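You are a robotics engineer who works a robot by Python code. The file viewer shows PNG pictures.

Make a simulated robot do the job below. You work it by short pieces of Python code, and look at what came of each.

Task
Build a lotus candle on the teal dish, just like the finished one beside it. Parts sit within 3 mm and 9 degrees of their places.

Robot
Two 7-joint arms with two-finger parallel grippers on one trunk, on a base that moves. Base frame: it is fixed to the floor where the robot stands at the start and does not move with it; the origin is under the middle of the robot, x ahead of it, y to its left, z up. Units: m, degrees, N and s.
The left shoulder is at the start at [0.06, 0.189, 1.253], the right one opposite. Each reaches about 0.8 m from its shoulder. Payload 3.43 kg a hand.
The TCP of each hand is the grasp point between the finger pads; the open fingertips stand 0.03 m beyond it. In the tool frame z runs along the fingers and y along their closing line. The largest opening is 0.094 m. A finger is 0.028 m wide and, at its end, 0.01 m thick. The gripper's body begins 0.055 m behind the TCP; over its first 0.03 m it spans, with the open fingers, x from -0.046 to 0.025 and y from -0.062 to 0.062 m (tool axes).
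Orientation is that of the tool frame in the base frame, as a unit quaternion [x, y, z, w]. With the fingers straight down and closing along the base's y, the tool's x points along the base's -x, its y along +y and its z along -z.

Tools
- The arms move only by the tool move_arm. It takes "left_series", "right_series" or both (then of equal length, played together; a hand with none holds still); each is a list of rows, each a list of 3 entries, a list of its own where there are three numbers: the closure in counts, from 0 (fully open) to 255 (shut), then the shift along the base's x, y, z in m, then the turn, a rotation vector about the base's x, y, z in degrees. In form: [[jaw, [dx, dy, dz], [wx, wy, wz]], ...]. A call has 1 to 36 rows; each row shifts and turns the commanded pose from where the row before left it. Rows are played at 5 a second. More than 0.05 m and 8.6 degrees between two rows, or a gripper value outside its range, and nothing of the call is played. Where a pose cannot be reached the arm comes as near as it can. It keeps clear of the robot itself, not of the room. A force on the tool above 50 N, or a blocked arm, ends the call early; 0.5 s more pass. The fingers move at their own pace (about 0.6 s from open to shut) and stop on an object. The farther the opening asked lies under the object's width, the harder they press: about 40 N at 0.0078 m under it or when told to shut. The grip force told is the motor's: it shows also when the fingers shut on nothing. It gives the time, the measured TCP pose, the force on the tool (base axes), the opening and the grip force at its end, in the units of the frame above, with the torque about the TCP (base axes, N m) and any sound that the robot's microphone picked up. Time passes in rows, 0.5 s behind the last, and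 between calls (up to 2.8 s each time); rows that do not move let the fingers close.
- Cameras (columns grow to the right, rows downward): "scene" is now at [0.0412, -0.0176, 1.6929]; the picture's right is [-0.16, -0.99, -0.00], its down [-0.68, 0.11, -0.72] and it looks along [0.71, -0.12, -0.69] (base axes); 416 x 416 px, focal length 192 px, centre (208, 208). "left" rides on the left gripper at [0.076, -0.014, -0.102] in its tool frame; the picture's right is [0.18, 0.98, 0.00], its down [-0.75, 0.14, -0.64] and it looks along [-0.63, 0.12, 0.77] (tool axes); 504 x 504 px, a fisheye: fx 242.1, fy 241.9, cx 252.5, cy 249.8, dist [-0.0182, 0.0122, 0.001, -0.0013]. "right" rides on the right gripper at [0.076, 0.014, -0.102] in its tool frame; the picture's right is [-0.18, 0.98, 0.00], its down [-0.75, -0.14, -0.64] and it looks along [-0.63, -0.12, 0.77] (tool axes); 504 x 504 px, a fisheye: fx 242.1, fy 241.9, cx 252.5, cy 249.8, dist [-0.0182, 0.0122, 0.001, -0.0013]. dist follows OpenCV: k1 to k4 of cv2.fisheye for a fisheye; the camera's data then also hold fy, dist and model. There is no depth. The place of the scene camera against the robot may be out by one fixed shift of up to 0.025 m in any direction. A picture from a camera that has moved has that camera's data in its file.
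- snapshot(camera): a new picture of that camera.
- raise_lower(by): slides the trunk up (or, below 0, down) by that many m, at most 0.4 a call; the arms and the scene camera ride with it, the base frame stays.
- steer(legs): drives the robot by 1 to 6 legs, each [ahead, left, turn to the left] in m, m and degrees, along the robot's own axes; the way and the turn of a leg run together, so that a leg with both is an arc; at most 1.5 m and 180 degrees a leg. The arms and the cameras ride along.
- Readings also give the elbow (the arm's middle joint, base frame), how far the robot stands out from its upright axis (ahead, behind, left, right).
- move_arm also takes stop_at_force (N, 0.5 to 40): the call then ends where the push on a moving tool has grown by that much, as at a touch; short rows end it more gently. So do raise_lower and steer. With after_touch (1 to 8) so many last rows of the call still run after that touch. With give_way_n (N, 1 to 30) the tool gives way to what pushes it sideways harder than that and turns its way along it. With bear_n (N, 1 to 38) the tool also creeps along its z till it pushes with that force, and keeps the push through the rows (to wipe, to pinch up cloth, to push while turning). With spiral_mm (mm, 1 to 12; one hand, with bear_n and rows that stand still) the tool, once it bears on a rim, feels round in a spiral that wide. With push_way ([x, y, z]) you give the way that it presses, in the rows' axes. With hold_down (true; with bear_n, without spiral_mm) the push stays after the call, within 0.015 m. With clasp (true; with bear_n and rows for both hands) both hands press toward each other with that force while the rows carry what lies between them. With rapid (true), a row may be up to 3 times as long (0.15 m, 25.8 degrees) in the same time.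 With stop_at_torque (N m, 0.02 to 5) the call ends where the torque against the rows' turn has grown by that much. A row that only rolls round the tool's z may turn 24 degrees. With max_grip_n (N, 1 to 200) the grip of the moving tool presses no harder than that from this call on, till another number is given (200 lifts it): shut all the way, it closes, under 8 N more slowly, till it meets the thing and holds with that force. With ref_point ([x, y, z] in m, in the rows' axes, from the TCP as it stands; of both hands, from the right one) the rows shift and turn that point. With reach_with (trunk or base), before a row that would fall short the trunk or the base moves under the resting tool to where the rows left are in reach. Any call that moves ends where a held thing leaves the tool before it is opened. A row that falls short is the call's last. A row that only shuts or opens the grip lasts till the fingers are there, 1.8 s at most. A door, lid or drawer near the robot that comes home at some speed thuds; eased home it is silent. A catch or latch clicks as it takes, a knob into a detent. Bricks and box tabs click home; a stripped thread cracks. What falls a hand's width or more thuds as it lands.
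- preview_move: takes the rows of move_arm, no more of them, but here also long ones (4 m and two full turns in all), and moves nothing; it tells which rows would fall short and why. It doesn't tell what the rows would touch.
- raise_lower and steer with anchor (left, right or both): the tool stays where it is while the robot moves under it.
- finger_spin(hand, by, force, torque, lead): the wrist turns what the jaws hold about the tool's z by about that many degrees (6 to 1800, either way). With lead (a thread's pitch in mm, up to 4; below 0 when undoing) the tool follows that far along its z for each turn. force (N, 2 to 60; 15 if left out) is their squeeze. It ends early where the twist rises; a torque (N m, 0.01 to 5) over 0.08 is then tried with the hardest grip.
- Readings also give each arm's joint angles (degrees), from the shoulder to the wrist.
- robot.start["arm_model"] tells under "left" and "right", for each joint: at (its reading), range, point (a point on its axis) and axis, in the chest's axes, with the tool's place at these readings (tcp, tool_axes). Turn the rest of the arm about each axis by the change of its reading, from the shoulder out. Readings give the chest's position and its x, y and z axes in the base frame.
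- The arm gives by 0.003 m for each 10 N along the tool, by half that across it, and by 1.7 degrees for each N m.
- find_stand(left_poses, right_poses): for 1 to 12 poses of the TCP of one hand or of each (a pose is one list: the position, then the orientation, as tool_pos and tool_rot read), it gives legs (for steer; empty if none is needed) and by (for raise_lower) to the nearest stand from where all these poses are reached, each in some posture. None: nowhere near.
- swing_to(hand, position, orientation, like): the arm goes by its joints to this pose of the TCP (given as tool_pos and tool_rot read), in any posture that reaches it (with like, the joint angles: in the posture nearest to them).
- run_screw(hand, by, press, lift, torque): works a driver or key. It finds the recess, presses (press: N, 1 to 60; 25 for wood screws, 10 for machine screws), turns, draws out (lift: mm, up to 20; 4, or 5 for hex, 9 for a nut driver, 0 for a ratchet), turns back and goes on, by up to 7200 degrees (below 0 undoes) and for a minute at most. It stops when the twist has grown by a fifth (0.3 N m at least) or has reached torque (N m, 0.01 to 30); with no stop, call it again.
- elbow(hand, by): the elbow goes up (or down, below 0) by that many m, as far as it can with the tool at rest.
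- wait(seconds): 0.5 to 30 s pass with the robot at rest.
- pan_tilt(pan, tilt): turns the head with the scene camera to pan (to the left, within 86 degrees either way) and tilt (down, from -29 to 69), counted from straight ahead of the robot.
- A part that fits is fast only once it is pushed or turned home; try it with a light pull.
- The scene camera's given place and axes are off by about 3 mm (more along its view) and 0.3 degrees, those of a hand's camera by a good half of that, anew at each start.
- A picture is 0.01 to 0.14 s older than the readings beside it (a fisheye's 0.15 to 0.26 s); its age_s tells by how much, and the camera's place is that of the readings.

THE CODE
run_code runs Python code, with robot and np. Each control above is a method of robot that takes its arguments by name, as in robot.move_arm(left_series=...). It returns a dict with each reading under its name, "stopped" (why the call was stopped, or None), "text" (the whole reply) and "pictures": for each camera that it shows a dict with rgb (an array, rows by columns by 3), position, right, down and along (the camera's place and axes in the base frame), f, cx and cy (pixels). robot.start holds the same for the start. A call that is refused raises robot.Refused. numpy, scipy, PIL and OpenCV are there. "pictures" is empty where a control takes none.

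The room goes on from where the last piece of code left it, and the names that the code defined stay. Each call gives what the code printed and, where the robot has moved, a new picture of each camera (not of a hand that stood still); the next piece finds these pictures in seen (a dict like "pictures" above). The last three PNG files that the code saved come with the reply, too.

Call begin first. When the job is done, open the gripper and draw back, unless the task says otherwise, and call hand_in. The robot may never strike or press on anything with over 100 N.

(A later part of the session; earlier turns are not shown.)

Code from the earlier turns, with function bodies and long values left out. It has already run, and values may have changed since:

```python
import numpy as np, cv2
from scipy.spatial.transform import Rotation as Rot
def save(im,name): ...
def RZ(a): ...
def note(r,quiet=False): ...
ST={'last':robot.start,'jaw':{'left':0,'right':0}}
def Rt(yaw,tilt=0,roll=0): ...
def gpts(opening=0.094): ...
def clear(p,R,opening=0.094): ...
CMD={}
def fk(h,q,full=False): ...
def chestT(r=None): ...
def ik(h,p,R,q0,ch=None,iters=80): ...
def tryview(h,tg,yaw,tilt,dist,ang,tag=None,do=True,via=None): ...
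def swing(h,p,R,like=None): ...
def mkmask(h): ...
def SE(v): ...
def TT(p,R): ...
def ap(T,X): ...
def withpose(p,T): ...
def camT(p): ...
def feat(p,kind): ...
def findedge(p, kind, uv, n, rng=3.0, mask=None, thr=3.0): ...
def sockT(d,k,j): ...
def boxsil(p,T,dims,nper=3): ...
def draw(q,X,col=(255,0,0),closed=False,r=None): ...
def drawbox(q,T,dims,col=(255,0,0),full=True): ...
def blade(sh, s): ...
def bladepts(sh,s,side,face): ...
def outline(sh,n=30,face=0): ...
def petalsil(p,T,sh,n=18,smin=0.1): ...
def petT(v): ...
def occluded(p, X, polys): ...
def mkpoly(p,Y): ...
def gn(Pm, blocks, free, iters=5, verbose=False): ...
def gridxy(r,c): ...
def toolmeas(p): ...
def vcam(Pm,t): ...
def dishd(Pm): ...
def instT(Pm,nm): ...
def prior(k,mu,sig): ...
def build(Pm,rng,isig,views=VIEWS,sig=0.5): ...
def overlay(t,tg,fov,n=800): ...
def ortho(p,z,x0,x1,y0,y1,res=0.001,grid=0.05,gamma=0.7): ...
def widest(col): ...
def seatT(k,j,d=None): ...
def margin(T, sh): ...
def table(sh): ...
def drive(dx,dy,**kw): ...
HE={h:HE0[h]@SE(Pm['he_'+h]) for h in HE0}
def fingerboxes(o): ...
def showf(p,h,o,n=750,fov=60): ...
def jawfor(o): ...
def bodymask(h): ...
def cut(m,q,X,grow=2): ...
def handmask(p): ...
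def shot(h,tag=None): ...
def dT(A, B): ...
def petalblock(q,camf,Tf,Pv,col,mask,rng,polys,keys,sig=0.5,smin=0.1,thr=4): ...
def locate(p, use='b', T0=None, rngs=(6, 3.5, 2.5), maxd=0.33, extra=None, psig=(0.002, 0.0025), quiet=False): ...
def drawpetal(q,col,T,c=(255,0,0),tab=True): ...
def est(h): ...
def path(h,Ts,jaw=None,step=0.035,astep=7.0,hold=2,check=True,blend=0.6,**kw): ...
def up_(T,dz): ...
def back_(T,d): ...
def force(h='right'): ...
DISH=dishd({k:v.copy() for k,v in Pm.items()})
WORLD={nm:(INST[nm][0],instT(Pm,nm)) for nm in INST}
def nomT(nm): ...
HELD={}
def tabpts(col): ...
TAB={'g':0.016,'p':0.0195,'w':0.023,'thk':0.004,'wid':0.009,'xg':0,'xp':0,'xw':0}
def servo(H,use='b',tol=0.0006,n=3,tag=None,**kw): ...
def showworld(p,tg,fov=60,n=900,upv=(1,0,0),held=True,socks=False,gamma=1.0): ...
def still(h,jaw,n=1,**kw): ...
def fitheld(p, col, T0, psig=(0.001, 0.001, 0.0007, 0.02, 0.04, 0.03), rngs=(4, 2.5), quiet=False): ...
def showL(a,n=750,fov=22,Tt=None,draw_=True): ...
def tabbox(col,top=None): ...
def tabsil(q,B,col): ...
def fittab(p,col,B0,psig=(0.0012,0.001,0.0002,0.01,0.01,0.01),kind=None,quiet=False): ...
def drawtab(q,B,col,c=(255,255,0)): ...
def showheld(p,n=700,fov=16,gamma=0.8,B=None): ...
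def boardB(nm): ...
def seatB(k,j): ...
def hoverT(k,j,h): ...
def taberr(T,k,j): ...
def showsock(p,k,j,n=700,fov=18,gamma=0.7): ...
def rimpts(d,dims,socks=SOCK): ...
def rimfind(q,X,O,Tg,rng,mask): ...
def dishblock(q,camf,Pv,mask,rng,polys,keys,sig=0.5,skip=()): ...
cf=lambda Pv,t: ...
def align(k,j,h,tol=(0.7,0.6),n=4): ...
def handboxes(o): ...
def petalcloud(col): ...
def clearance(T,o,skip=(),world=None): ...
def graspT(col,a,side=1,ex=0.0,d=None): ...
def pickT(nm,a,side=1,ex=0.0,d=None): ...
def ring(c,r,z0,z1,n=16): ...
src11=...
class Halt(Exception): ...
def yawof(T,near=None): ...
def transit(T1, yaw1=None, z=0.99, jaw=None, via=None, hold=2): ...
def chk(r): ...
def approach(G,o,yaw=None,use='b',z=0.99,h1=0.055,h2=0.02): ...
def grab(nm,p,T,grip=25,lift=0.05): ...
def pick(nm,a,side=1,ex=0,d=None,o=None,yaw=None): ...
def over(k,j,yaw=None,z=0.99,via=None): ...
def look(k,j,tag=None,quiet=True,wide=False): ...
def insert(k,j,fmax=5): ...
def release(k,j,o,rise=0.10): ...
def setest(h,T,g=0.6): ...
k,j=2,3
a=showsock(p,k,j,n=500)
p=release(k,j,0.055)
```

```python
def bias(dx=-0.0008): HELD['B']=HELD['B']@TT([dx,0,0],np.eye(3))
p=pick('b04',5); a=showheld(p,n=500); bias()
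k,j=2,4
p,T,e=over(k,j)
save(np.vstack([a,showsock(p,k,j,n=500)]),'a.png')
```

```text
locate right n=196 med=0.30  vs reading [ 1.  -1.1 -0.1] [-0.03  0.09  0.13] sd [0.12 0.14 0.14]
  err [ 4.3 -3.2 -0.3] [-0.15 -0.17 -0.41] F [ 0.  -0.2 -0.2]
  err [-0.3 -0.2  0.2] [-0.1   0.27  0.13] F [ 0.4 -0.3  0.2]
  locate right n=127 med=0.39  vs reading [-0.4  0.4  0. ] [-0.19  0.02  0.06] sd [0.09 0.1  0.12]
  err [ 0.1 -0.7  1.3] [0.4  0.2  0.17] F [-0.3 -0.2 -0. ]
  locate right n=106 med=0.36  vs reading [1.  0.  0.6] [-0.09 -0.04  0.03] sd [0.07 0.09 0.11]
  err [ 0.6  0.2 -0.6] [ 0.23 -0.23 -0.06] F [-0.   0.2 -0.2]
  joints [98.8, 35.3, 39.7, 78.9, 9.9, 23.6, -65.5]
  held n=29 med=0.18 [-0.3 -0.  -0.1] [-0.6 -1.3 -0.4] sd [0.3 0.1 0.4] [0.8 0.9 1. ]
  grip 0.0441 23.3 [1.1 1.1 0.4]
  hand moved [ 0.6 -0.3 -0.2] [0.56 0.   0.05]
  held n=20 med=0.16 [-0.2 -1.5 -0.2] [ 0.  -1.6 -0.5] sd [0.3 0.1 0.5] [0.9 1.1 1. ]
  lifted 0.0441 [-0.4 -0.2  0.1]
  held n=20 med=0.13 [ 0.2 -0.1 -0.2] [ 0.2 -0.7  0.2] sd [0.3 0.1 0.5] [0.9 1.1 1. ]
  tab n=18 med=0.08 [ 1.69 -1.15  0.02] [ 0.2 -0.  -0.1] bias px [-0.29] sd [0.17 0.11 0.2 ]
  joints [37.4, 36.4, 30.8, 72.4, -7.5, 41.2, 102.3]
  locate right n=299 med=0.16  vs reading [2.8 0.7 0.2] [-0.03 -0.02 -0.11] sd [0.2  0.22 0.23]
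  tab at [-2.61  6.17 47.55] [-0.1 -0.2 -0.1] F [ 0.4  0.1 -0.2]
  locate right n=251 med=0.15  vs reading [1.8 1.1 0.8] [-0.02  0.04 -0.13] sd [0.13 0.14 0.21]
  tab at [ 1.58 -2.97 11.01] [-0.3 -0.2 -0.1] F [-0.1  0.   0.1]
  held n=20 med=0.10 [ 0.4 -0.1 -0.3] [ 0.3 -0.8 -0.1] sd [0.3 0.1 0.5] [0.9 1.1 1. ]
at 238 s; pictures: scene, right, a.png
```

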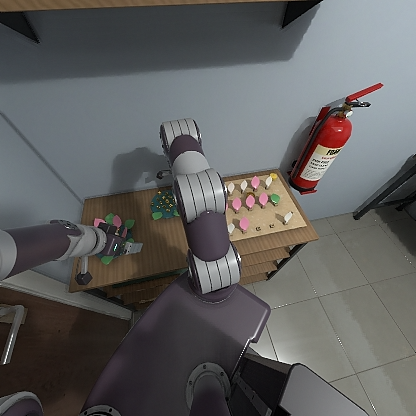

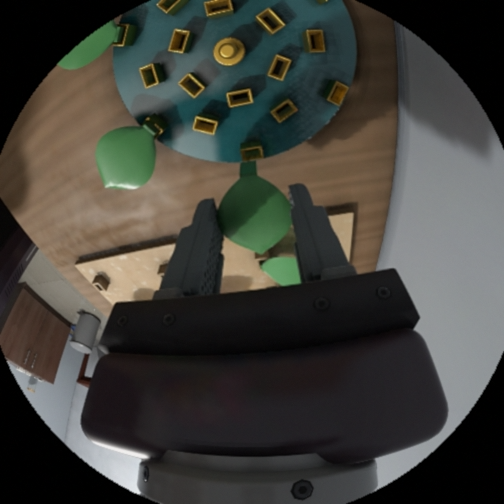

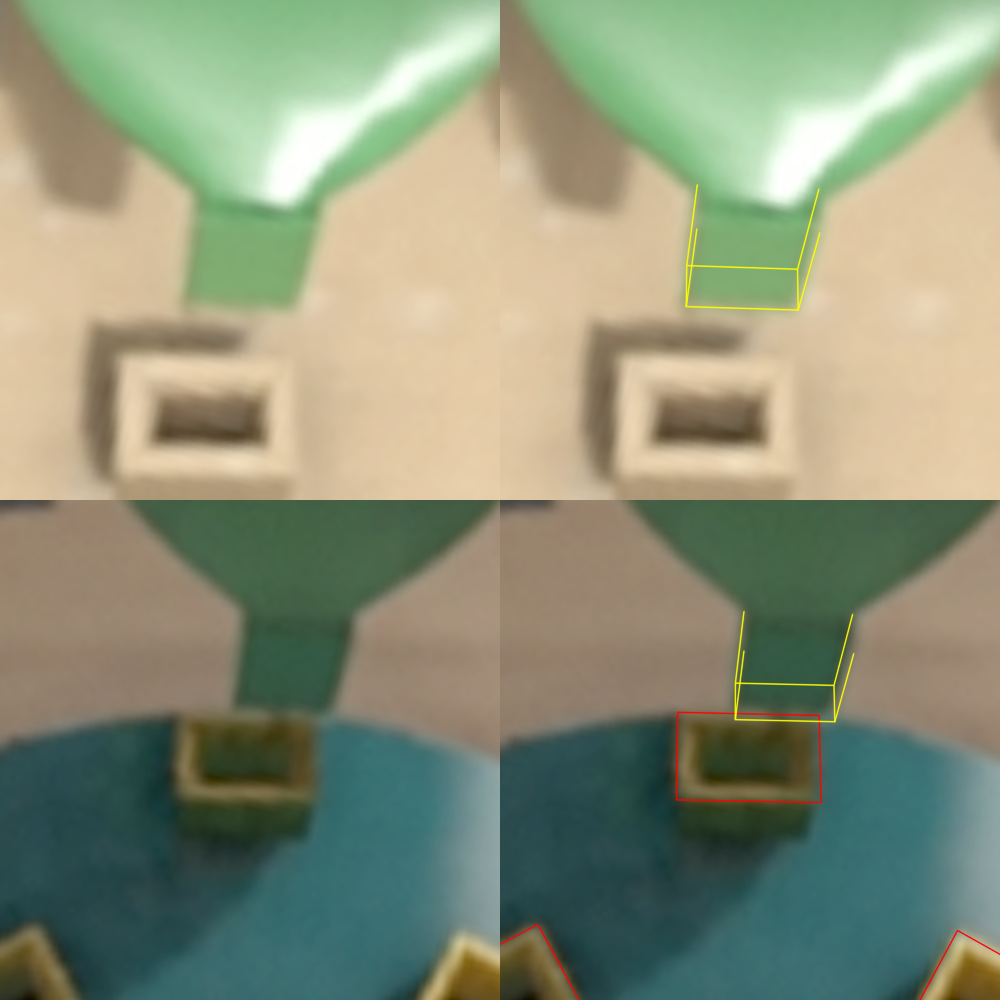

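```python
s_,x_,z_,w_,th_=widest('g'); print('widest point in tool frame',ap(HELD['T'],[[x_,0,z_]]))
p,T,e=insert(k,j)
a=showsock(p,k,j,n=500)
p=release(k,j,0.055)
save(a,'a.png'); save(showworld(p,(0.68,0.0,0.83),fov=65,n=800),'b.png')
```

```text
widest point in tool frame [[-0.0002 -0.0014  0.0201]]
  tab at [0.43 0.59 2.96] [-0.2  0.2 -0.1] F [-0.  -0.1 -0. ]
  tab at [ 0.99 -0.12 -7.73] [0.  0.1 0.5] F [-1.2  0.1  0.3]
STOPPED: stopped in row 16 (right hand): the force on the tool changed by as much as was asked; the commanded pose now lies on the row's line, as far along as the tool got
  tab at [  0.05  -0.55 -14.11] [ 0.1 -0.   0.4] F [ 0.9 -0.7  1. ]
  held n=20 med=0.18 [-0.1 -0.1  0.1] [-0.1  1.2 -0.7] sd [0.3 0.1 0.5] [0.9 1.  0.9]
  open 0.0554 [-0.1 -0.   0.1]
  held n=31 med=0.15 [-0.1  1.   0.2] [-1.   2.2 -0.1] sd [0.2 0.1 0.4] [0.8 0.9 0.9]
  petal vs seat [ 1.  -0.2 -1. ] [ 1.2 -0.1 -0.3]
  locate right n=350 med=0.22  vs reading [2.2 0.6 2.4] [-0.04 -0.07 -0.14] sd [0.29 0.31 0.28]
at 250 s; pictures: scene, right, a.png, b.png
```

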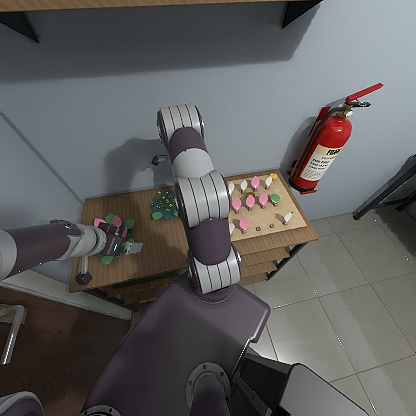

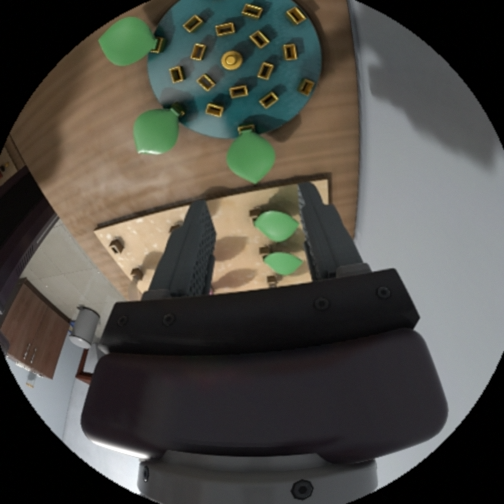

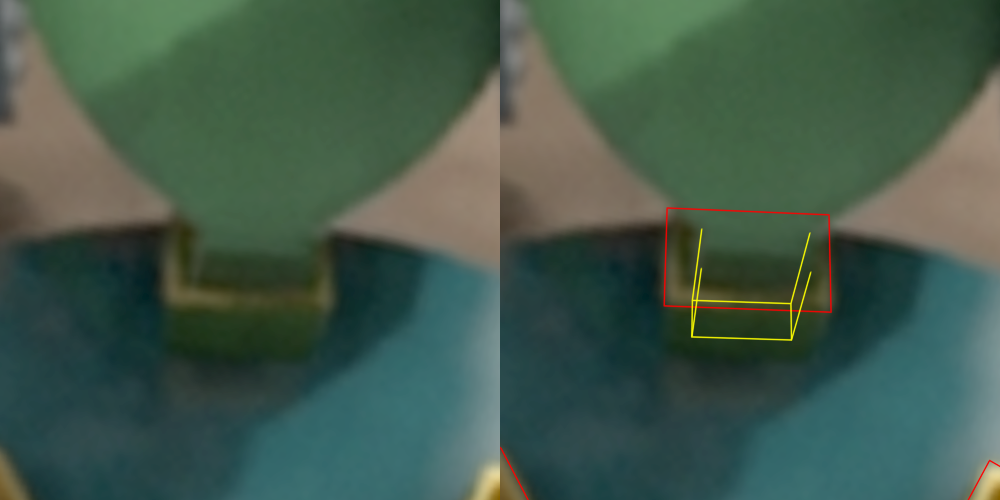

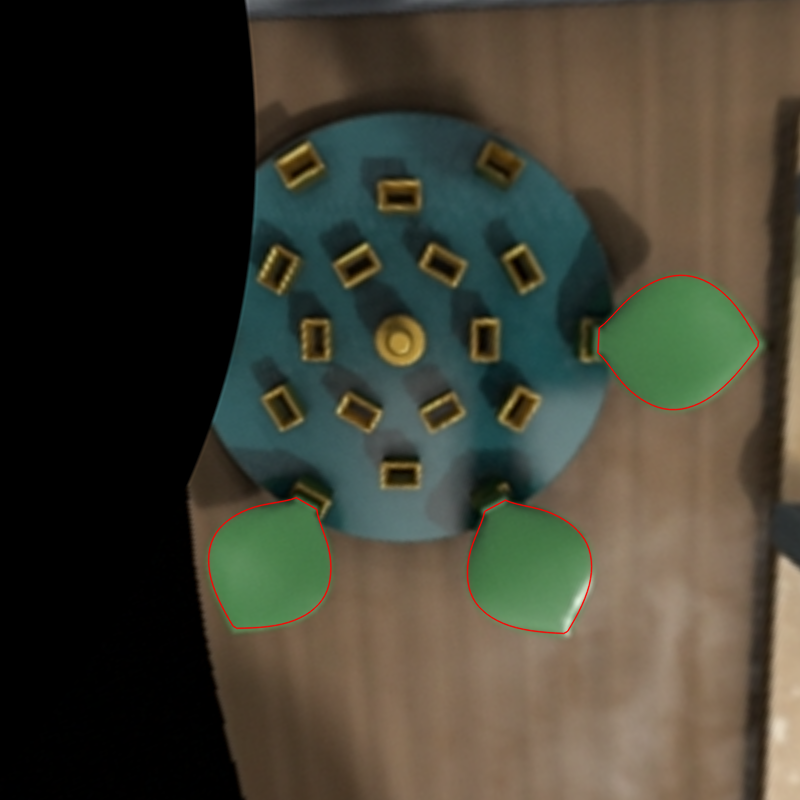

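```python
HE['right'][1,3]+=0.0011
p=pick('b15',15); a=showheld(p,n=500); bias()
print('widest point in tool frame',ap(HELD['T'],[[x_,0,z_]]))
k,j=2,1
p,T,e=over(k,j)
save(np.vstack([a,showsock(p,k,j,n=500)]),'a.png')
```

```text
locate right n=250 med=0.28  vs reading [-0.2 -1.1 -0.4] [0.07 0.17 0.03] sd [0.14 0.09 0.16]
  err [2.1 4.  0.2] [-0.33  0.    0.  ] F [ 0.2 -0.2 -0.3]
  err [-1.   0.3  0.6] [ 0.14 -0.13  0.08] F [-0.2 -0.2 -0.1]
  locate right n=150 med=0.40  vs reading [-0.4 -0.9 -0.1] [-0.05  0.21 -0.05] sd [0.13 0.08 0.16]
  err [ 1.8  1.6 -0.1] [-0.03 -0.06  0.01] F [ 0.1  0.3 -0. ]
  err [ 0.6 -0.2  0.2] [ 0.04 -0.07  0.03] F [-0.1 -0.1 -0. ]
  locate right n=100 med=0.58  vs reading [ 0.1 -0.7 -1.1] [-0.2  -0.01 -0.16] sd [0.14 0.08 0.19]
  err [-1.4  0.   0.8] [0.14 0.14 0.11] F [-0.2  0.2 -0.2]
  err [-0.2  0.3  0. ] [0.06 0.08 0.11] F [ 0.1 -0.2  0.2]
  joints [96.4, 54.4, 27.3, 56.3, 21.7, 34.8, -71.2]
  held n=30 med=0.20 [ 0.2 -0.  -0.3] [-0.5 -1.1 -0.3] sd [0.3 0.1 0.4] [0.6 0.8 1.1]
  grip 0.0445 23.2 [-0.5 -0.2  0.2]
  hand moved [-0.6 -0.7  0.6] [0.06 0.24 0.02]
  held n=20 med=0.21 [ 0.2 -1.3 -0.2] [ 0.2 -2.1 -0.1] sd [0.4 0.2 0.5] [0.8 0.9 1.1]
  lifted 0.0445 [ 0.1 -0.2  0.3]
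  held n=20 med=0.15 [ 0.3 -0.1 -0.3] [ 0.3 -0.1  0. ] sd [0.4 0.2 0.5] [0.8 0.9 1.1]
  tab n=23 med=0.05 [ 1.74 -0.75  0.03] [ 0.3 -0.  -0.1] bias px [-0.28] sd [0.19 0.09 0.2 ]
widest point in tool frame [[-0.0008 -0.0004  0.0207]]
  joints [24.3, 40.2, 31.1, 65.9, 22.1, 39.3, -86.8]
  locate right n=240 med=0.14  vs reading [ 3.5 -0.   0.4] [-0.07 -0.03 -0.06] sd [0.16 0.2  0.22]
  tab at [-0.52  0.19 44.78] [-0.1  0.2 -0.1] F [ 0.2  0.  -0.4]
  locate right n=218 med=0.23  vs reading [2.1 0.7 0.4] [-0.06 -0.08 -0.12] sd [0.1  0.12 0.18]
  tab at [-0.45 -1.13 11.05] [-0.1 -0.4 -0.2] F [-0.3 -0.1  0.2]
  held n=22 med=0.20 [ 0.1 -0.1 -0.1] [ 0.1 -1.5 -0.3] sd [0.4 0.1 0.5] [0.8 0.9 1.1]
at 276 s; pictures: scene, right, a.png
```

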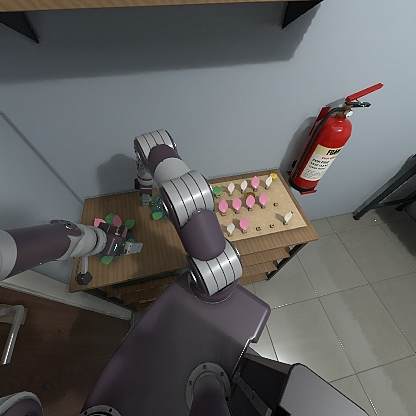

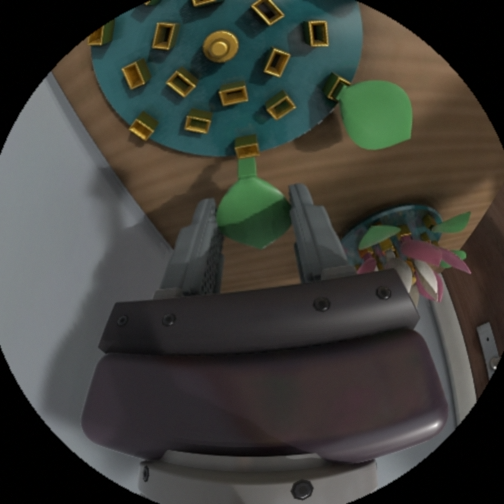

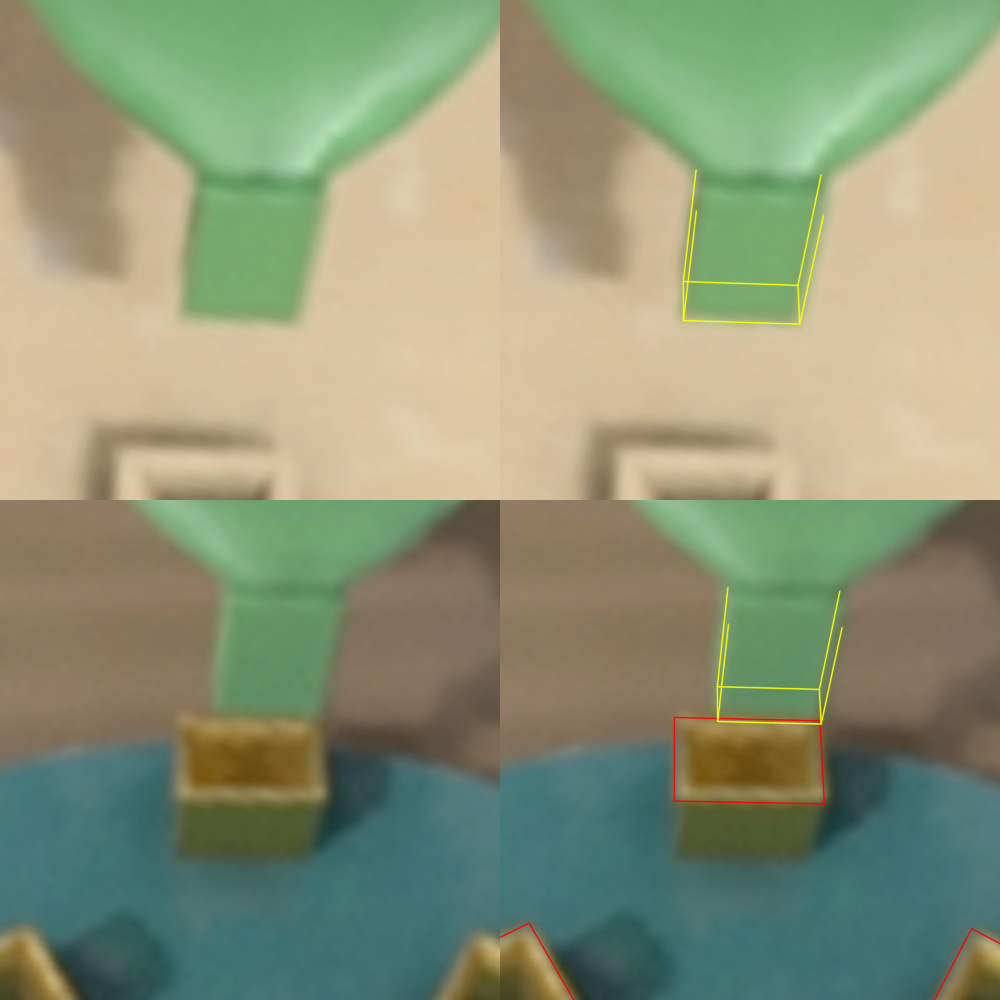

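```python
p,T,e=insert(k,j)
a=showsock(p,k,j,n=500)
p=release(k,j,0.055)
save(a,'a.png'); save(showworld(p,(0.70,0.0,0.83),fov=70,n=800),'b.png')
```

```text
tab at [ 0.97 -0.81  3.15] [ 0.   0.1 -0.2] F [ 0.1  0.1 -0.4]
  tab at [-0.32 -0.05  2.5 ] [ 0.   0.1 -0.2] F [-0.2  0.2  0.2]
  tab at [ 0.64 -0.71 -6.98] [0.2 0.1 0.3] F [ 0.  -0.5  0. ]
  tab at [  0.18  -0.78 -14.68] [ 0.1 -0.1  0.3] F [-1.   2.4  3.4]
  held n=21 med=0.26 [-0.   0.  -0.1] [ 0.4 -0.4 -0.1] sd [0.4 0.2 0.5] [0.8 0.9 1.1]
  open 0.0552 [-0.2  0.1  0.5]
  held n=33 med=0.33 [ 0.1 -0.1  0.6] [-0.1  1.9 -0.7] sd [0.3 0.1 0.4] [0.6 0.8 1.1]
  petal vs seat [ 1.5 -0.  -2.2] [ 1.6 -0.4 -0.9]
  locate right n=277 med=0.22  vs reading [ 0.8 -0.1  0.5] [-0.15 -0.02 -0.14] sd [0.25 0.29 0.28]
at 291 s; pictures: scene, right, a.png, b.png
```

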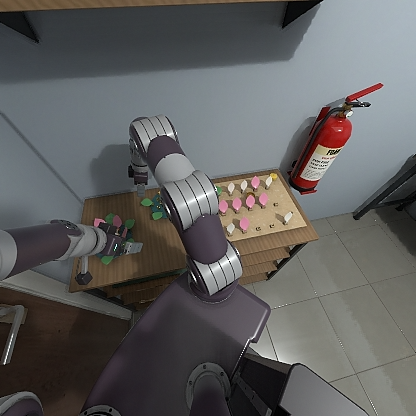

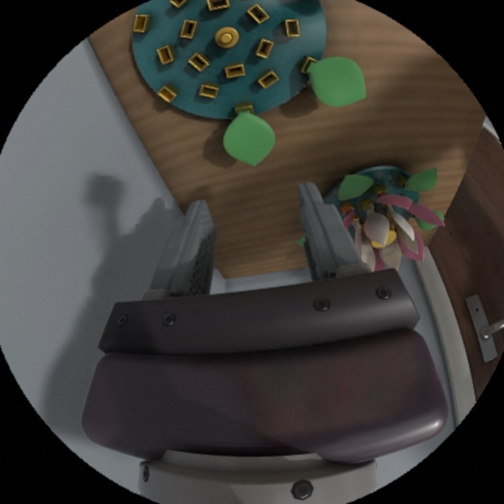

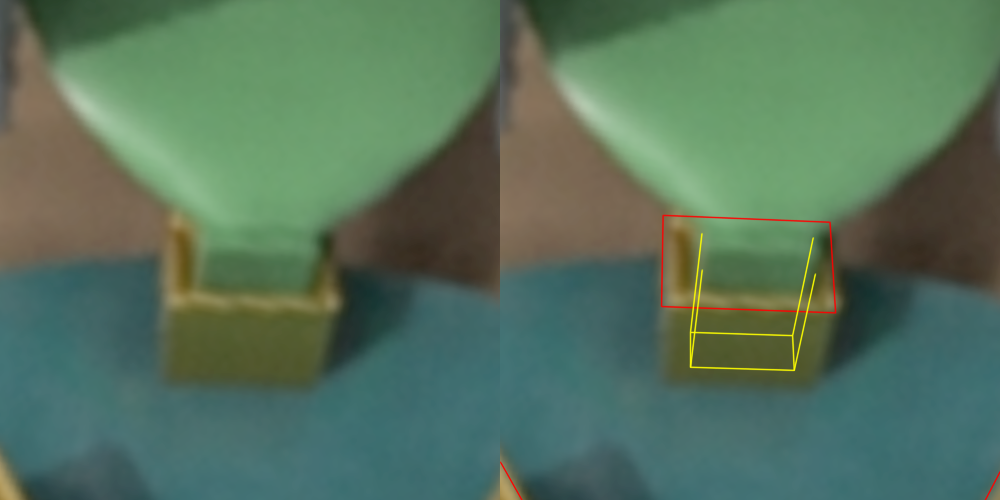

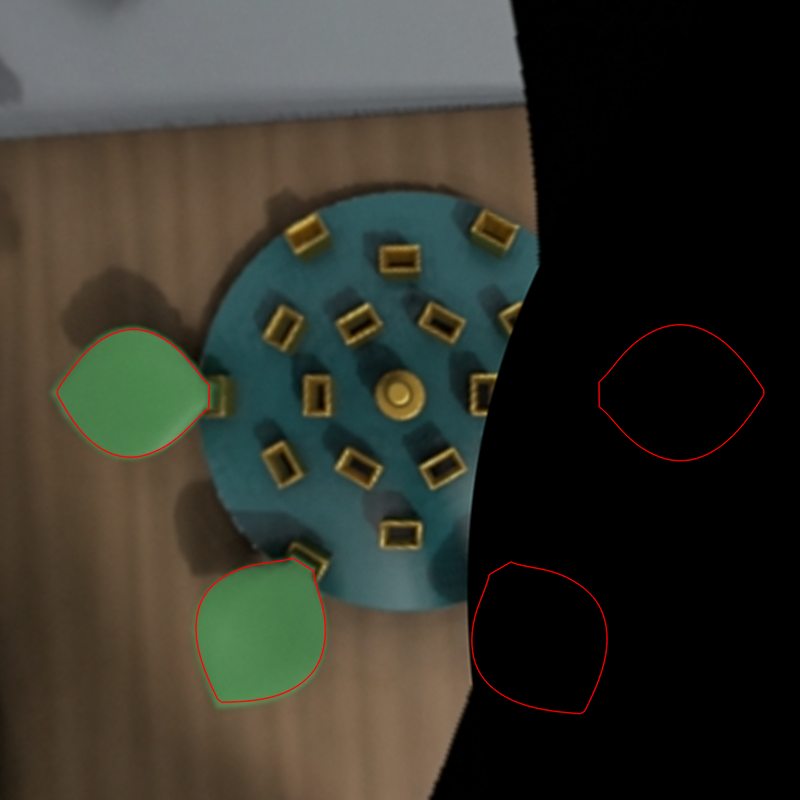

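```python
def over(k,j,yaw=None,z=0.99,via=None,inset=0.0):
    az=60*j+(0 if k==1 else 30); yaw=(az+155)%360-155 if yaw is None else yaw
    H=hoverT(k,j,0.075 if k==0 else 0.045); H[0,3]-=inset
    r=transit(H,yaw,z=z,via=via,hold=4); print('  joints',r['right_joint angles'])
    p,T,e=look(k,j,quiet=False,wide=True)
    if inset or k==0 or np.hypot(*e[:2])>3:
        chk(path('right',[hoverT(k,j,0.065 if k==0 else 0.03)],step=0.005,hold=3,stop_at_force=4)); p,T,e=look(k,j)
    chk(path('right',[hoverT(k,j,0.012)],step=0.006,hold=3,stop_at_force=4))
    p,T,e=look(k,j,quiet=False)
    HELD['T']=fitheld(p,HELD['col'],HELD['T'])
    return p,T,e
p=pick('b21',25,ex=0.007,d=0.009); a=showheld(p,n=500); bias()
print('widest point in tool frame',ap(HELD['T'],[[x_,0,z_]]))
k,j=2,5
print(clearance(hoverT(k,j,-0.0143),0.052))
save(a,'a.png')
```

```text
locate right n=289 med=0.31  vs reading [ 0.4 -1.9  1. ] [-0.09  0.02 -0.12] sd [0.07 0.07 0.1 ]
  err [ 1.4  2.3 -3. ] [ 0.14 -0.16 -0.04] F [-0.2 -0.1 -0.1]
  err [-0.4 -0.1  0.6] [ 0.14 -0.12 -0.05] F [ 0.2  0.3 -0.1]
  locate right n=248 med=0.35  vs reading [-0.4 -1.3  0.2] [-0.14 -0.12 -0.13] sd [0.05 0.05 0.08]
  err [-1.1 -0.4 -0. ] [0.27 0.42 0.44] F [ 0.4 -0.2 -0.1]
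  locate right n=177 med=0.37  vs reading [-0.  -0.3 -0.3] [ 0.13 -0.22 -0.07] sd [0.05 0.04 0.07]
  err [-0.2  1.1  1. ] [-0.49  0.34 -0.11] F [-0.1 -0.2 -0.1]
  err [ 0.1 -0.1  0.2] [-0.04 -0.33 -0.1 ] F [-0.2 -0.   0. ]
  joints [63.6, 24.2, 66.4, 60.6, 56.7, 10.4, -76.0]
  held n=29 med=0.21 [ 0.5 -0.1 -0.5] [-1.3 -0.2  0.4] sd [0.5 0.1 0.3] [0.5 0.7 1.2]
  grip 0.0445 22.9 [-0.2  0.   0.3]
  hand moved [ 0.4 -0.  -0.7] [-0.09 -0.05  0.02]
  held n=20 med=0.20 [ 0.3 -0.4 -0.5] [-0.4 -0.5 -0.2] sd [0.6 0.2 0.4] [0.6 0.7 1.4]
  lifted 0.0445 [ 0.2 -0.1  0.3]
  held n=20 med=0.18 [ 0.2  0.  -0.2] [-0.4 -1.   0.1] sd [0.6 0.2 0.4] [0.6 0.8 1.3]
  tab n=28 med=0.05 [ 2.42 -0.58  0.07] [-0.  0.  0.] bias px [-0.28] sd [0.25 0.08 0.2 ]
widest point in tool frame [[-0.0076 -0.0005  0.0216]]
gap 16.6 (sockets/f) wall 8.8 floor 12.2
at 306 s; pictures: scene, right, a.png
```

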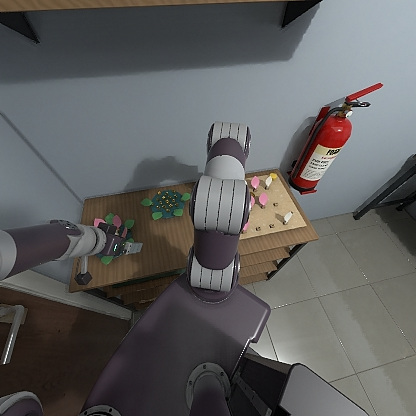

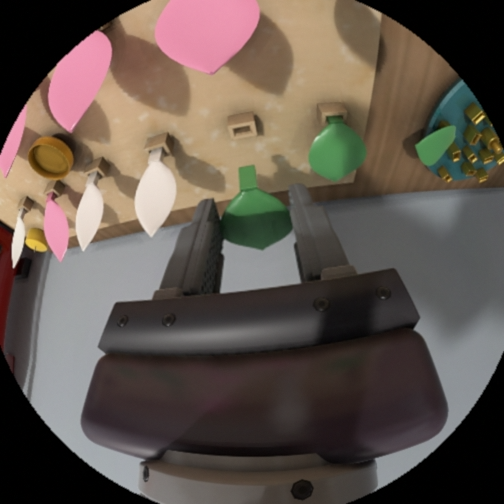

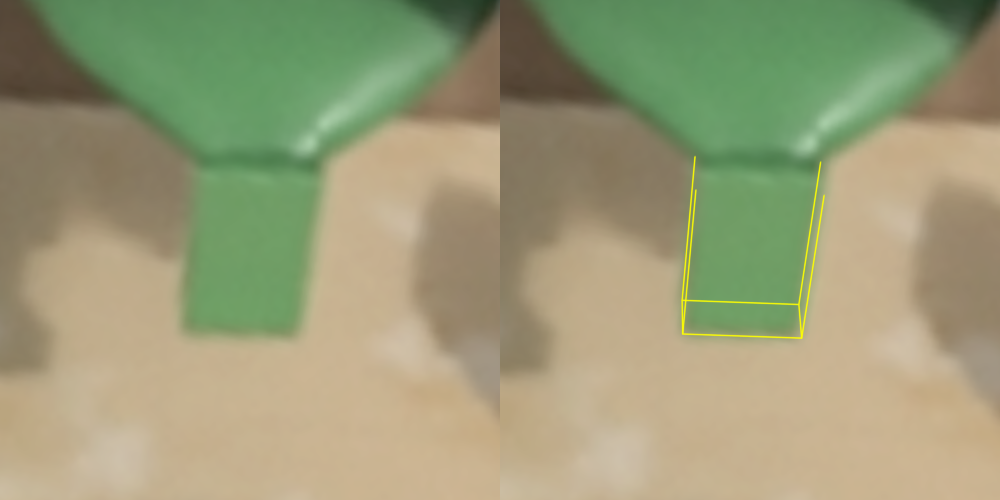

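```python
TAB['z0']=0.0022
def tabbox(col,top=None):
    L=TAB[col] if top is None else top; t,w=TAB['thk']/2,TAB['wid']/2
    return np.array([[x,y,z] for z in(TAB['z0'],L) for x,y in((-t,-w),(t,-w),(t,w),(-t,w))])
HELD['B']=fittab(p,'g',HELD['B0'])
p,T,e=over(k,j,inset=0.02)
save(showsock(p,k,j,n=600),'a.png')
print(clearance(T,0.052))
```

```text
tab n=24 med=0.05 [ 0.24 -0.32 -0.  ] [0. 0. 0.] bias px [-0.42] sd [0.26 0.1  0.2 ]
  joints [27.1, 36.2, 36.1, 72.2, -46.7, 25.1, 88.0]
  locate right n=266 med=0.17  vs reading [ 0.6 -0.5  0. ] [-0.06  0.   -0.01] sd [0.11 0.15 0.15]
  tab at [-18.04  -9.65  42.15] [-0.  -0.2  0.1] F [ 0.5 -0.  -0.4]
  tab at [ 1.16 -0.33 32.07] [-0.1 -0.2  0. ] F [-0.1 -0.4  0.2]
  locate right n=209 med=0.30  vs reading [1.6 1.2 0.8] [-0.13 -0.07 -0.1 ] sd [0.07 0.11 0.17]
  tab at [-0.02  1.22 12.5 ] [-0.3  0.3 -0. ] F [0.1 0.2 0. ]
  held n=16 med=0.21 [ 0.7 -0.3 -0.2] [ 0.  -0.1  0.6] sd [0.6 0.3 0.4] [0.7 0.8 1.4]
gap 28.7 (sockets/f) wall 7.0 floor 38.8
at 313 s; pictures: scene, right, a.png
```

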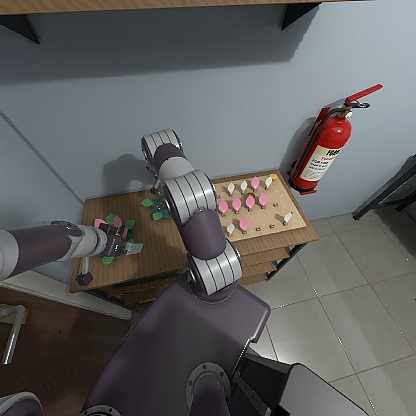

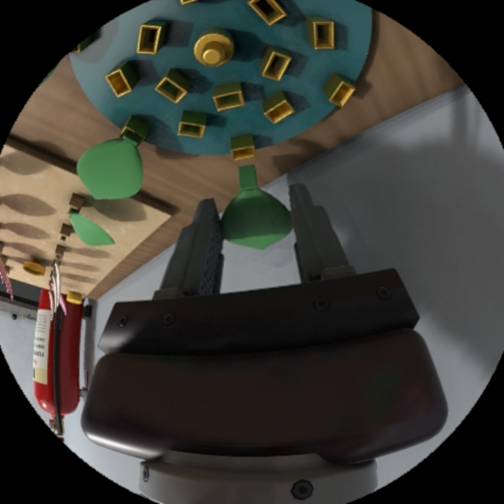

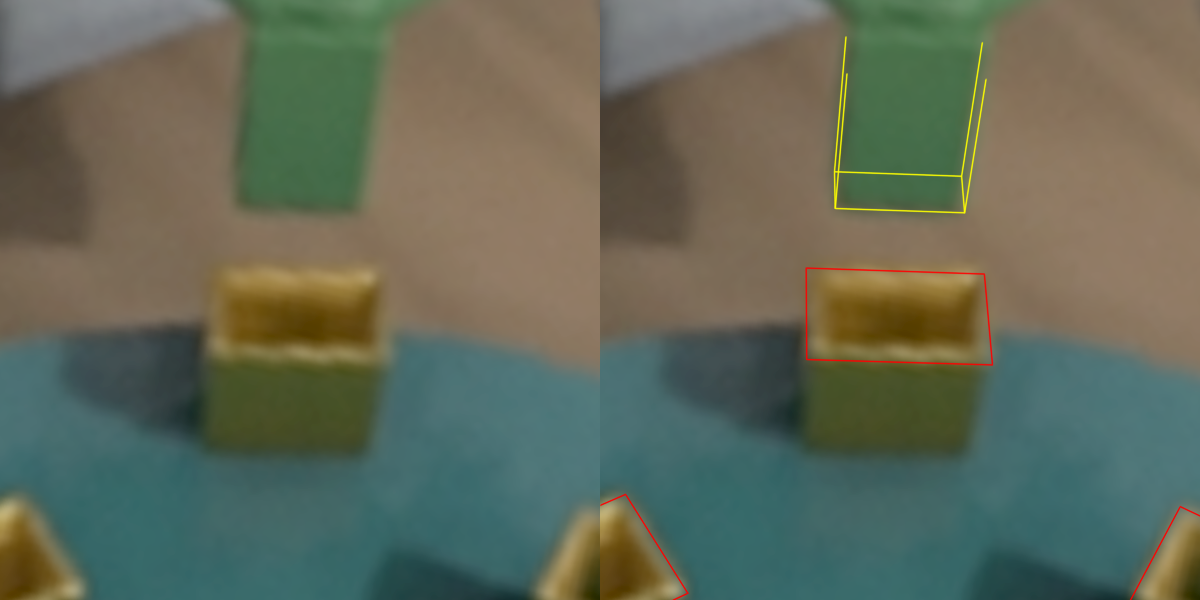

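```python
def insert(k,j,fmax=5):
    S=sockT(DISH,k,j)[:3,:3]
    for attempt in range(4):
        p,T,e=align(k,j,0.0015,tol=(0.8,0.8))
        r=path('right',[hoverT(k,j,-0.008)],step=0.0008,hold=3,stop_at_force=fmax); p,T,e=look(k,j)
        if e[2]<-3.3: break
    else: raise Halt('not entering')
    for i in range(7):
        if r.get('stopped'): note(robot.wait(seconds=0.6))
        F=force(); Tg=est('right'); Fl=np.r_[F[:2],0]
        if e[2]<-13.6 and (F[2]>1.8 or r.get('stopped')): break
        if e[2]<-15.5: break
        sh=np.clip(Fl*0.0002,-0.0007,0.0007)*(np.linalg.norm(Fl)>1.0)-S@np.r_[e[:2],0]*(0.0006 if e[2]>-6 else 0.0003)
        Tg[:3,3]+=sh; Tm=Tg.copy(); Tg[2,3]+=(-0.016-e[2]/1000)
        r=path('right',[Tm,Tg],step=0.0006,hold=4,stop_at_force=fmax+1); p,T,e=look(k,j)
    fitheld(p,HELD['col'],HELD['T'])
    if e[2]>-13.0: raise Halt('not home')
    return p,T,e
def release(k,j,o,rise=0.10,inset=0.0):
    col=HELD['col']; Tp=est('right')@HELD['T']; nm='d%d%d'%(k,j)
    r=still('right',jawfor(o),3); print('  open',r['right_grip_width'],force().round(1)); HELD.clear(); WORLD[nm]=(col,Tp)
    p=shot('right',nm+'_rel'); T=locate(p,'d',quiet=True,T0=est('right')); setest('right',T)
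    Tn=T@fitheld(p,col,np.linalg.inv(T)@Tp); WORLD[nm]=(col,Tn)
    E=np.linalg.inv(seatT(k,j,DISH))@Tn; print('  petal vs seat',(E[:3,3]*1e3).round(1),Rot.from_matrix(E[:3,:3]).as_rotvec(degrees=True).round(1))
    chk(path('right',[up_(T,0.022 if col!='w' else 0.038)],step=0.005,hold=0,stop_at_force=4,blend=0.3))
    U=up_(T,rise); U[0,3]-=inset
    path('right',[U],hold=2)
    p=shot('right',nm+'_after'); setest('right',locate(p,'d',T0=TT(p['T0'][:3,3]+ST.get('doff',0),p['T0'][:3,:3])))
    return p
p,T,e=insert(k,j)
a=showsock(p,k,j,n=500)
p=release(k,j,0.052,inset=0.03)
save(a,'a.png'); save(showworld(p,(0.73,0.0,0.83),fov=70,n=800),'b.png')
```

```text
tab at [0.16 0.33 1.89] [-0.2 -0.1 -0. ] F [ 0.1 -0.   0.1]
  tab at [ 0.27  0.33 -9.3 ] [ 0.3 -0.3 -0.1] F [-0.7  0.3  0.2]
STOPPED: stopped in row 13 (right hand): the force on the tool changed by as much as was asked; the commanded pose now lies on the row's line, as far along as the tool got
  tab at [  0.48   0.33 -12.85] [ 0.3 -0.4 -0. ] F [-0.9 -1.3  1. ]
  tab at [  0.37   0.25 -13.35] [ 0.4 -0.4 -0. ] F [-0.1  1.   4.2]
  tab at [  0.75   0.19 -14.76] [ 0.6 -0.6 -0.1] F [ 0.8 -0.8  8. ]
  held n=18 med=0.25 [ 0.9  0.  -0.6] [-0.3  4.8 -0.5] sd [0.6 0.2 0.4] [0.6 0.7 1.4]
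  open 0.0524 [-0.2  0.   0.4]
  held n=26 med=0.15 [-0.1  0.8  0.3] [-0.9  1.7  0.1] sd [0.5 0.1 0.3] [0.5 0.7 1.1]
  petal vs seat [ 2.8 -0.9 -1.5] [0.  2.  1.5]
  locate right n=316 med=0.20  vs reading [-0.2  0.5  1.6] [-0.04 -0.16 -0.07] sd [0.2  0.25 0.21]
at 331 s; pictures: scene, right, a.png, b.png
```

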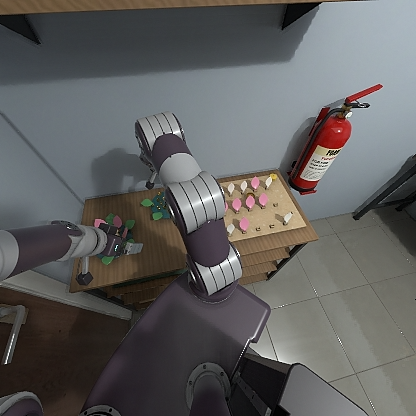

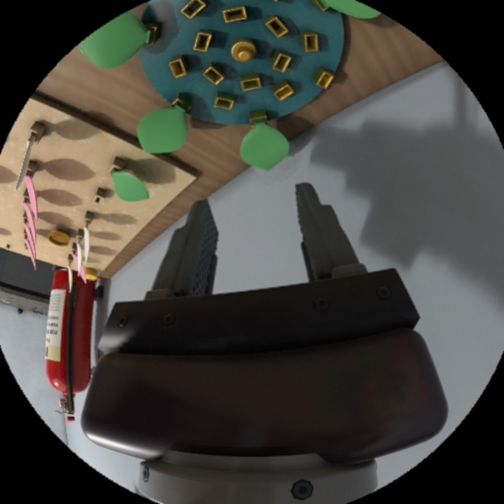

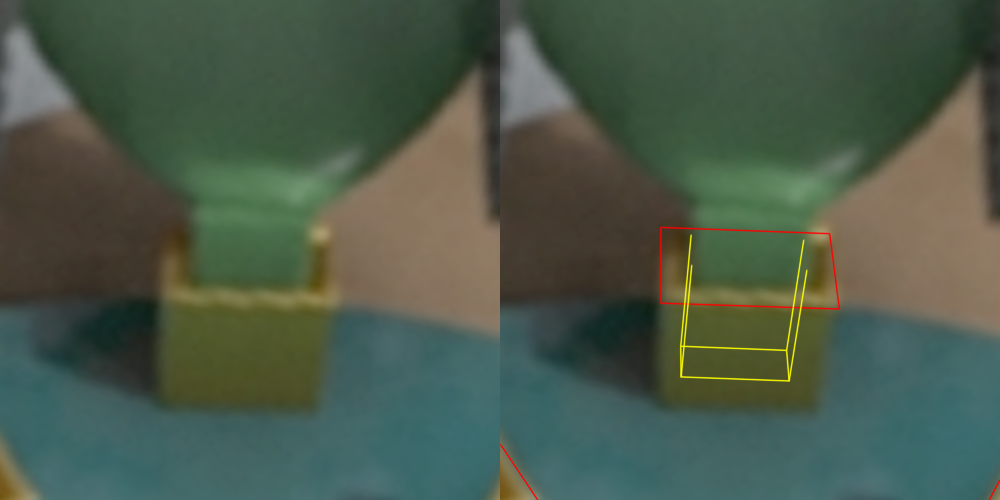

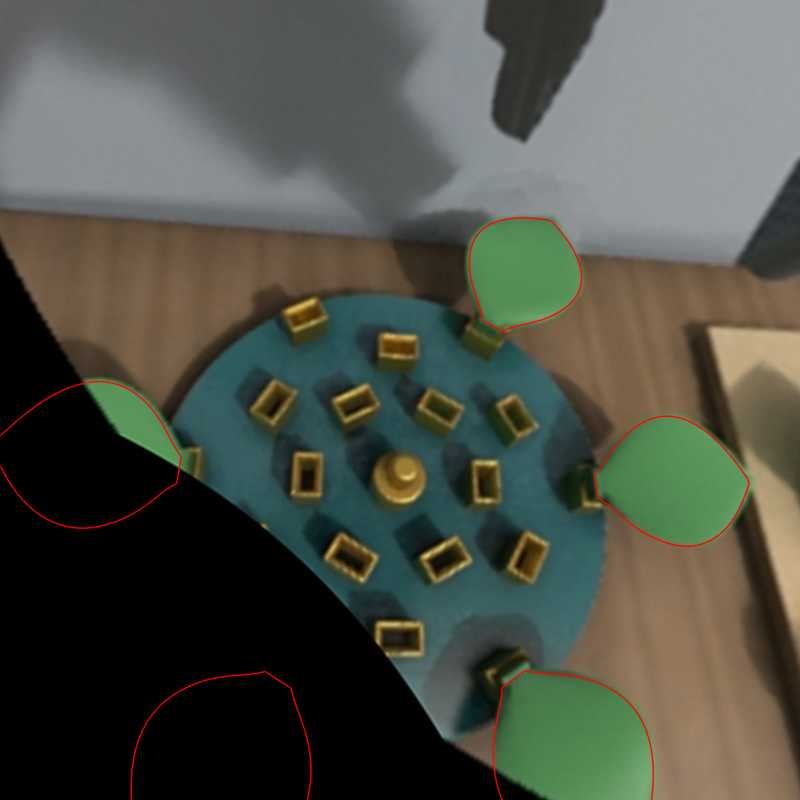

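```python
def insert(k,j,fmax=5):
    S=sockT(DISH,k,j)[:3,:3]
    for attempt in range(4):
        p,T,e=align(k,j,0.0015,tol=(0.8,0.8))
        r=path('right',[hoverT(k,j,-0.008)],step=0.0008,hold=3,stop_at_force=fmax); p,T,e=look(k,j)
        if e[2]<-3.3: break
    else: raise Halt('not entering')
    for i in range(7):
        if r.get('stopped'): note(robot.wait(seconds=0.6))
        F=force(); Tg=est('right'); Fl=np.r_[F[:2],0]
        if e[2]<-13.6 and (F[2]>1.8 or r.get('stopped')): break
        if e[2]<-12.6 and F[2]>3.0 and F[2]>1.5*np.linalg.norm(Fl): break
        if e[2]<-15.5: break
        sh=np.clip(Fl*0.0002,-0.0007,0.0007)*(np.linalg.norm(Fl)>1.0)-S@np.r_[e[:2],0]*(0.0006 if e[2]>-6 else 0.0003)
        Tg[:3,3]+=sh; Tm=Tg.copy(); Tg[2,3]+=(-0.016-e[2]/1000)
        r=path('right',[Tm,Tg],step=0.0006,hold=4,stop_at_force=fmax+1); p,T,e=look(k,j)
    fitheld(p,HELD['col'],HELD['T'])
    if e[2]>-12.6: raise Halt('not home')
    return p,T,e
p=pick('b20',25,ex=0.007,d=0.009); a=showheld(p,n=500)
k,j=2,0
print(clearance(hoverT(k,j,-0.0143),0.052))
p,T,e=over(k,j,inset=0.02)
save(np.vstack([a,showsock(p,k,j,n=500)]),'a.png')
```

```text
locate right n=212 med=0.30  vs reading [ 0.3 -0.6 -0. ] [-0.12  0.06 -0.2 ] sd [0.07 0.08 0.13]
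  err [ 3.   3.9 -1.3] [ 0.06 -0.16  0.24] F [ 0.4 -0.1 -0.6]
  err [-0.7  0.1  0.8] [ 0.08 -0.21  0.25] F [0.2 0.2 0.1]
  locate right n=175 med=0.41  vs reading [ 0.9  0.2 -0.8] [-0.11  0.13 -0.22] sd [0.04 0.07 0.11]
  err [-1.5 -2.1  1.3] [ 0.18  0.19 -0.28] F [ 0.1 -0.4 -0.4]
  err [ 0.6 -0.3  0.8] [0.17 0.1  0.22] F [0.  0.  0.2]
  locate right n=149 med=0.47  vs reading [ 1.1 -0.4  0.5] [-0.05 -0.   -0.26] sd [0.05 0.07 0.1 ]
  err [-0.6  0.4 -1.1] [0.07 0.19 0.23] F [ 0.1 -0.4 -0.2]
  joints [54.0, 18.5, 74.4, 59.3, 58.7, 5.6, -69.1]
  held n=30 med=0.20 [ 0.7  0.1 -0.4] [-1.3 -0.4  0.6] sd [0.4 0.1 0.3] [0.5 0.6 1.1]
  grip 0.0446 22.6 [-0.3 -0.   0.5]
  hand moved [-0.3  0.8 -0.1] [0.1  0.26 0.45]
  held n=20 med=0.18 [ 0.1 -0.3  0.2] [-0.2 -1.7  0.1] sd [0.6 0.2 0.4] [0.6 0.8 1.3]
  lifted 0.0446 [-0.2 -0.1  0. ]
  held n=20 med=0.17 [ 0.3 -0.1 -0.2] [-0.3 -0.7 -0.3] sd [0.6 0.2 0.4] [0.6 0.8 1.3]
  tab n=24 med=0.03 [0.78 0.32 0.02] [ 0.  0. -0.] bias px [-0.27] sd [0.26 0.1  0.2 ]
gap 16.9 (sockets/f) wall 6.9 floor 14.0
  joints [28.3, 43.0, 20.5, 83.3, 34.2, 10.9, -46.7]
  locate right n=298 med=0.20  vs reading [ 0.8 -0.4  0.6] [-0.12 -0.09 -0.21] sd [0.13 0.16 0.17]
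  tab at [-14.69   7.36  46.25] [ 0.1  0.2 -0.1] F [ 0.3 -0.4 -0. ]
  tab at [-0.99  0.07 29.52] [-0.2 -0.1 -0.1] F [ 0.3 -0.2  0.2]
  locate right n=244 med=0.27  vs reading [ 1.9 -0.9  0.1] [-0.13 -0.12 -0.18] sd [0.07 0.1  0.15]
  tab at [ 0.11 -0.13 11.09] [-0.3 -0.1 -0.1] F [-0.4  0.4  0.3]
  held n=19 med=0.15 [ 0.2 -0.1 -0.1] [ 0.  -0.9 -0.9] sd [0.6 0.2 0.4] [0.6 0.8 1.2]
at 352 s; pictures: scene, right, a.png
```

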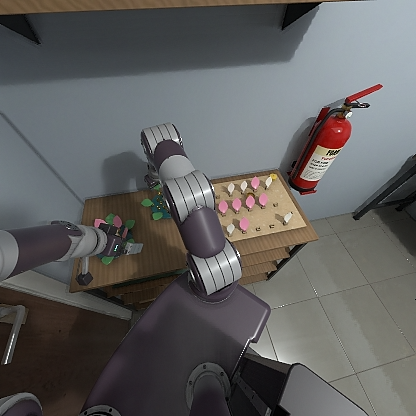

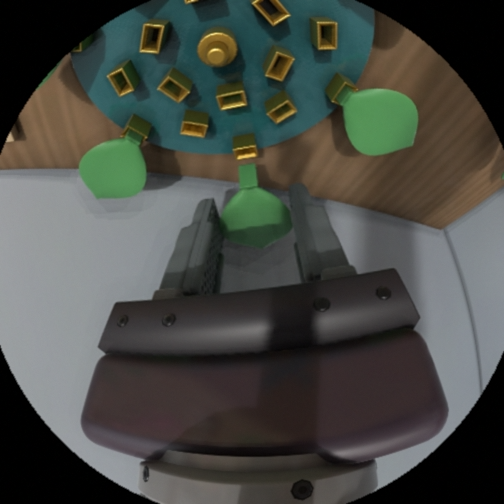

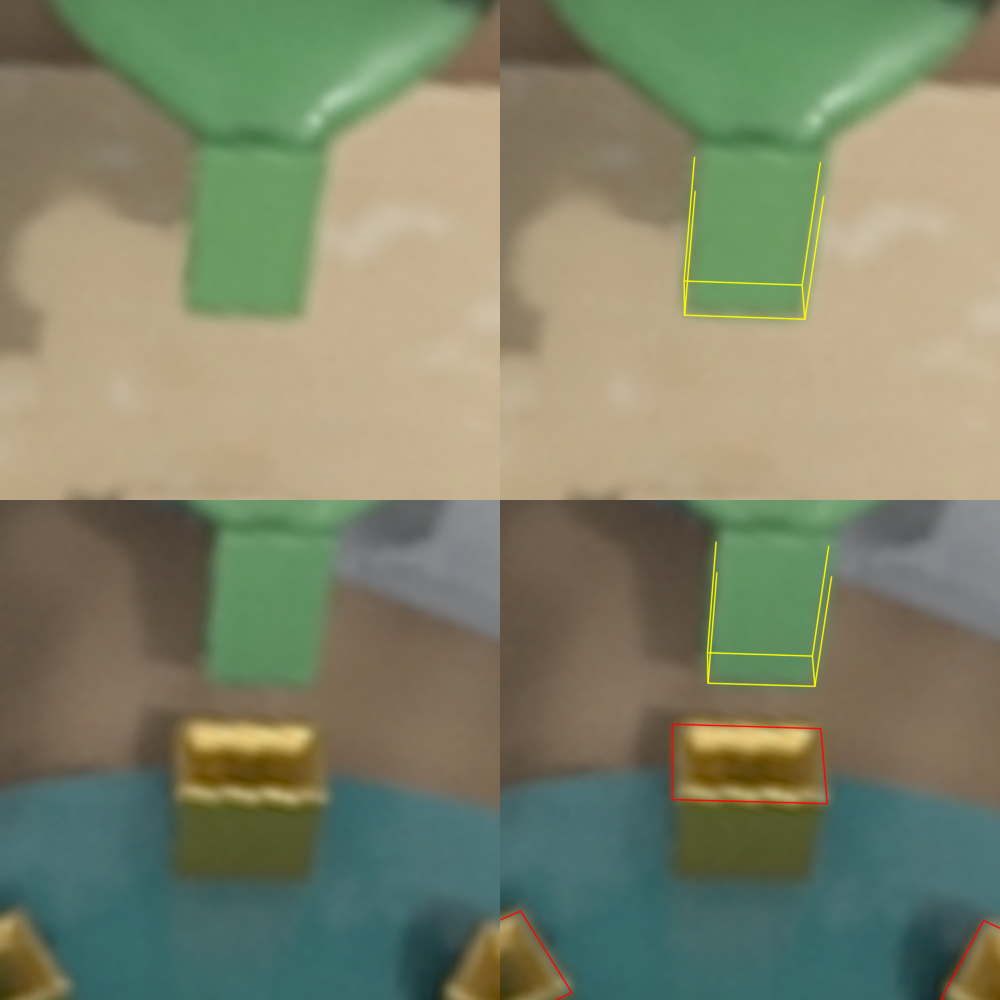

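```python
p,T,e=insert(k,j)
a=showsock(p,k,j,n=500)
p=release(k,j,0.052,inset=0.03)
save(a,'a.png')
path('right',[TT([0.73,-0.01,0.985],Rt(15,10))],hold=3)
p=shot('right','ring_g'); setest('right',locate(p,'d'))
save(showworld(p,(0.70,0.0,0.83),fov=65,n=900),'b.png')
```

```text
tab at [ 1.2  -0.94  2.12] [ 0.2  0.1 -0.2] F [-0.2  0.3 -0.1]
  tab at [0.67 0.12 0.96] [ 0.2  0.1 -0.2] F [-0.  -0.2  0. ]
  tab at [-0.17 -0.12 -7.81] [-0.  -0.1  0. ] F [ 0.1 -0.  -0.1]
  tab at [  0.56  -0.39 -15.54] [-0.1 -0.1  0.2] F [-0.2  0.4  2.1]
  held n=20 med=0.15 [ 0.1 -0.  -0.1] [-0.   1.9  0.1] sd [0.6 0.2 0.4] [0.6 0.7 1.3]
  open 0.0524 [-0.  -0.2  0.5]
  held n=28 med=0.20 [-0.1 -0.2  0.5] [-0.   2.6  0.3] sd [0.5 0.1 0.4] [0.5 0.7 1.2]
  petal vs seat [ 2.  -0.6 -1.5] [0.6 1.5 0.6]
  locate right n=356 med=0.23  vs reading [ 2.  -1.   0.7] [-0.01 -0.11 -0.09] sd [0.2  0.24 0.21]
  locate right n=425 med=0.23  vs reading [ 1.2 -0.8  1.3] [-0.12 -0.12 -0.27] sd [0.32 0.33 0.24]
at 367 s; pictures: scene, right, a.png, b.png
```

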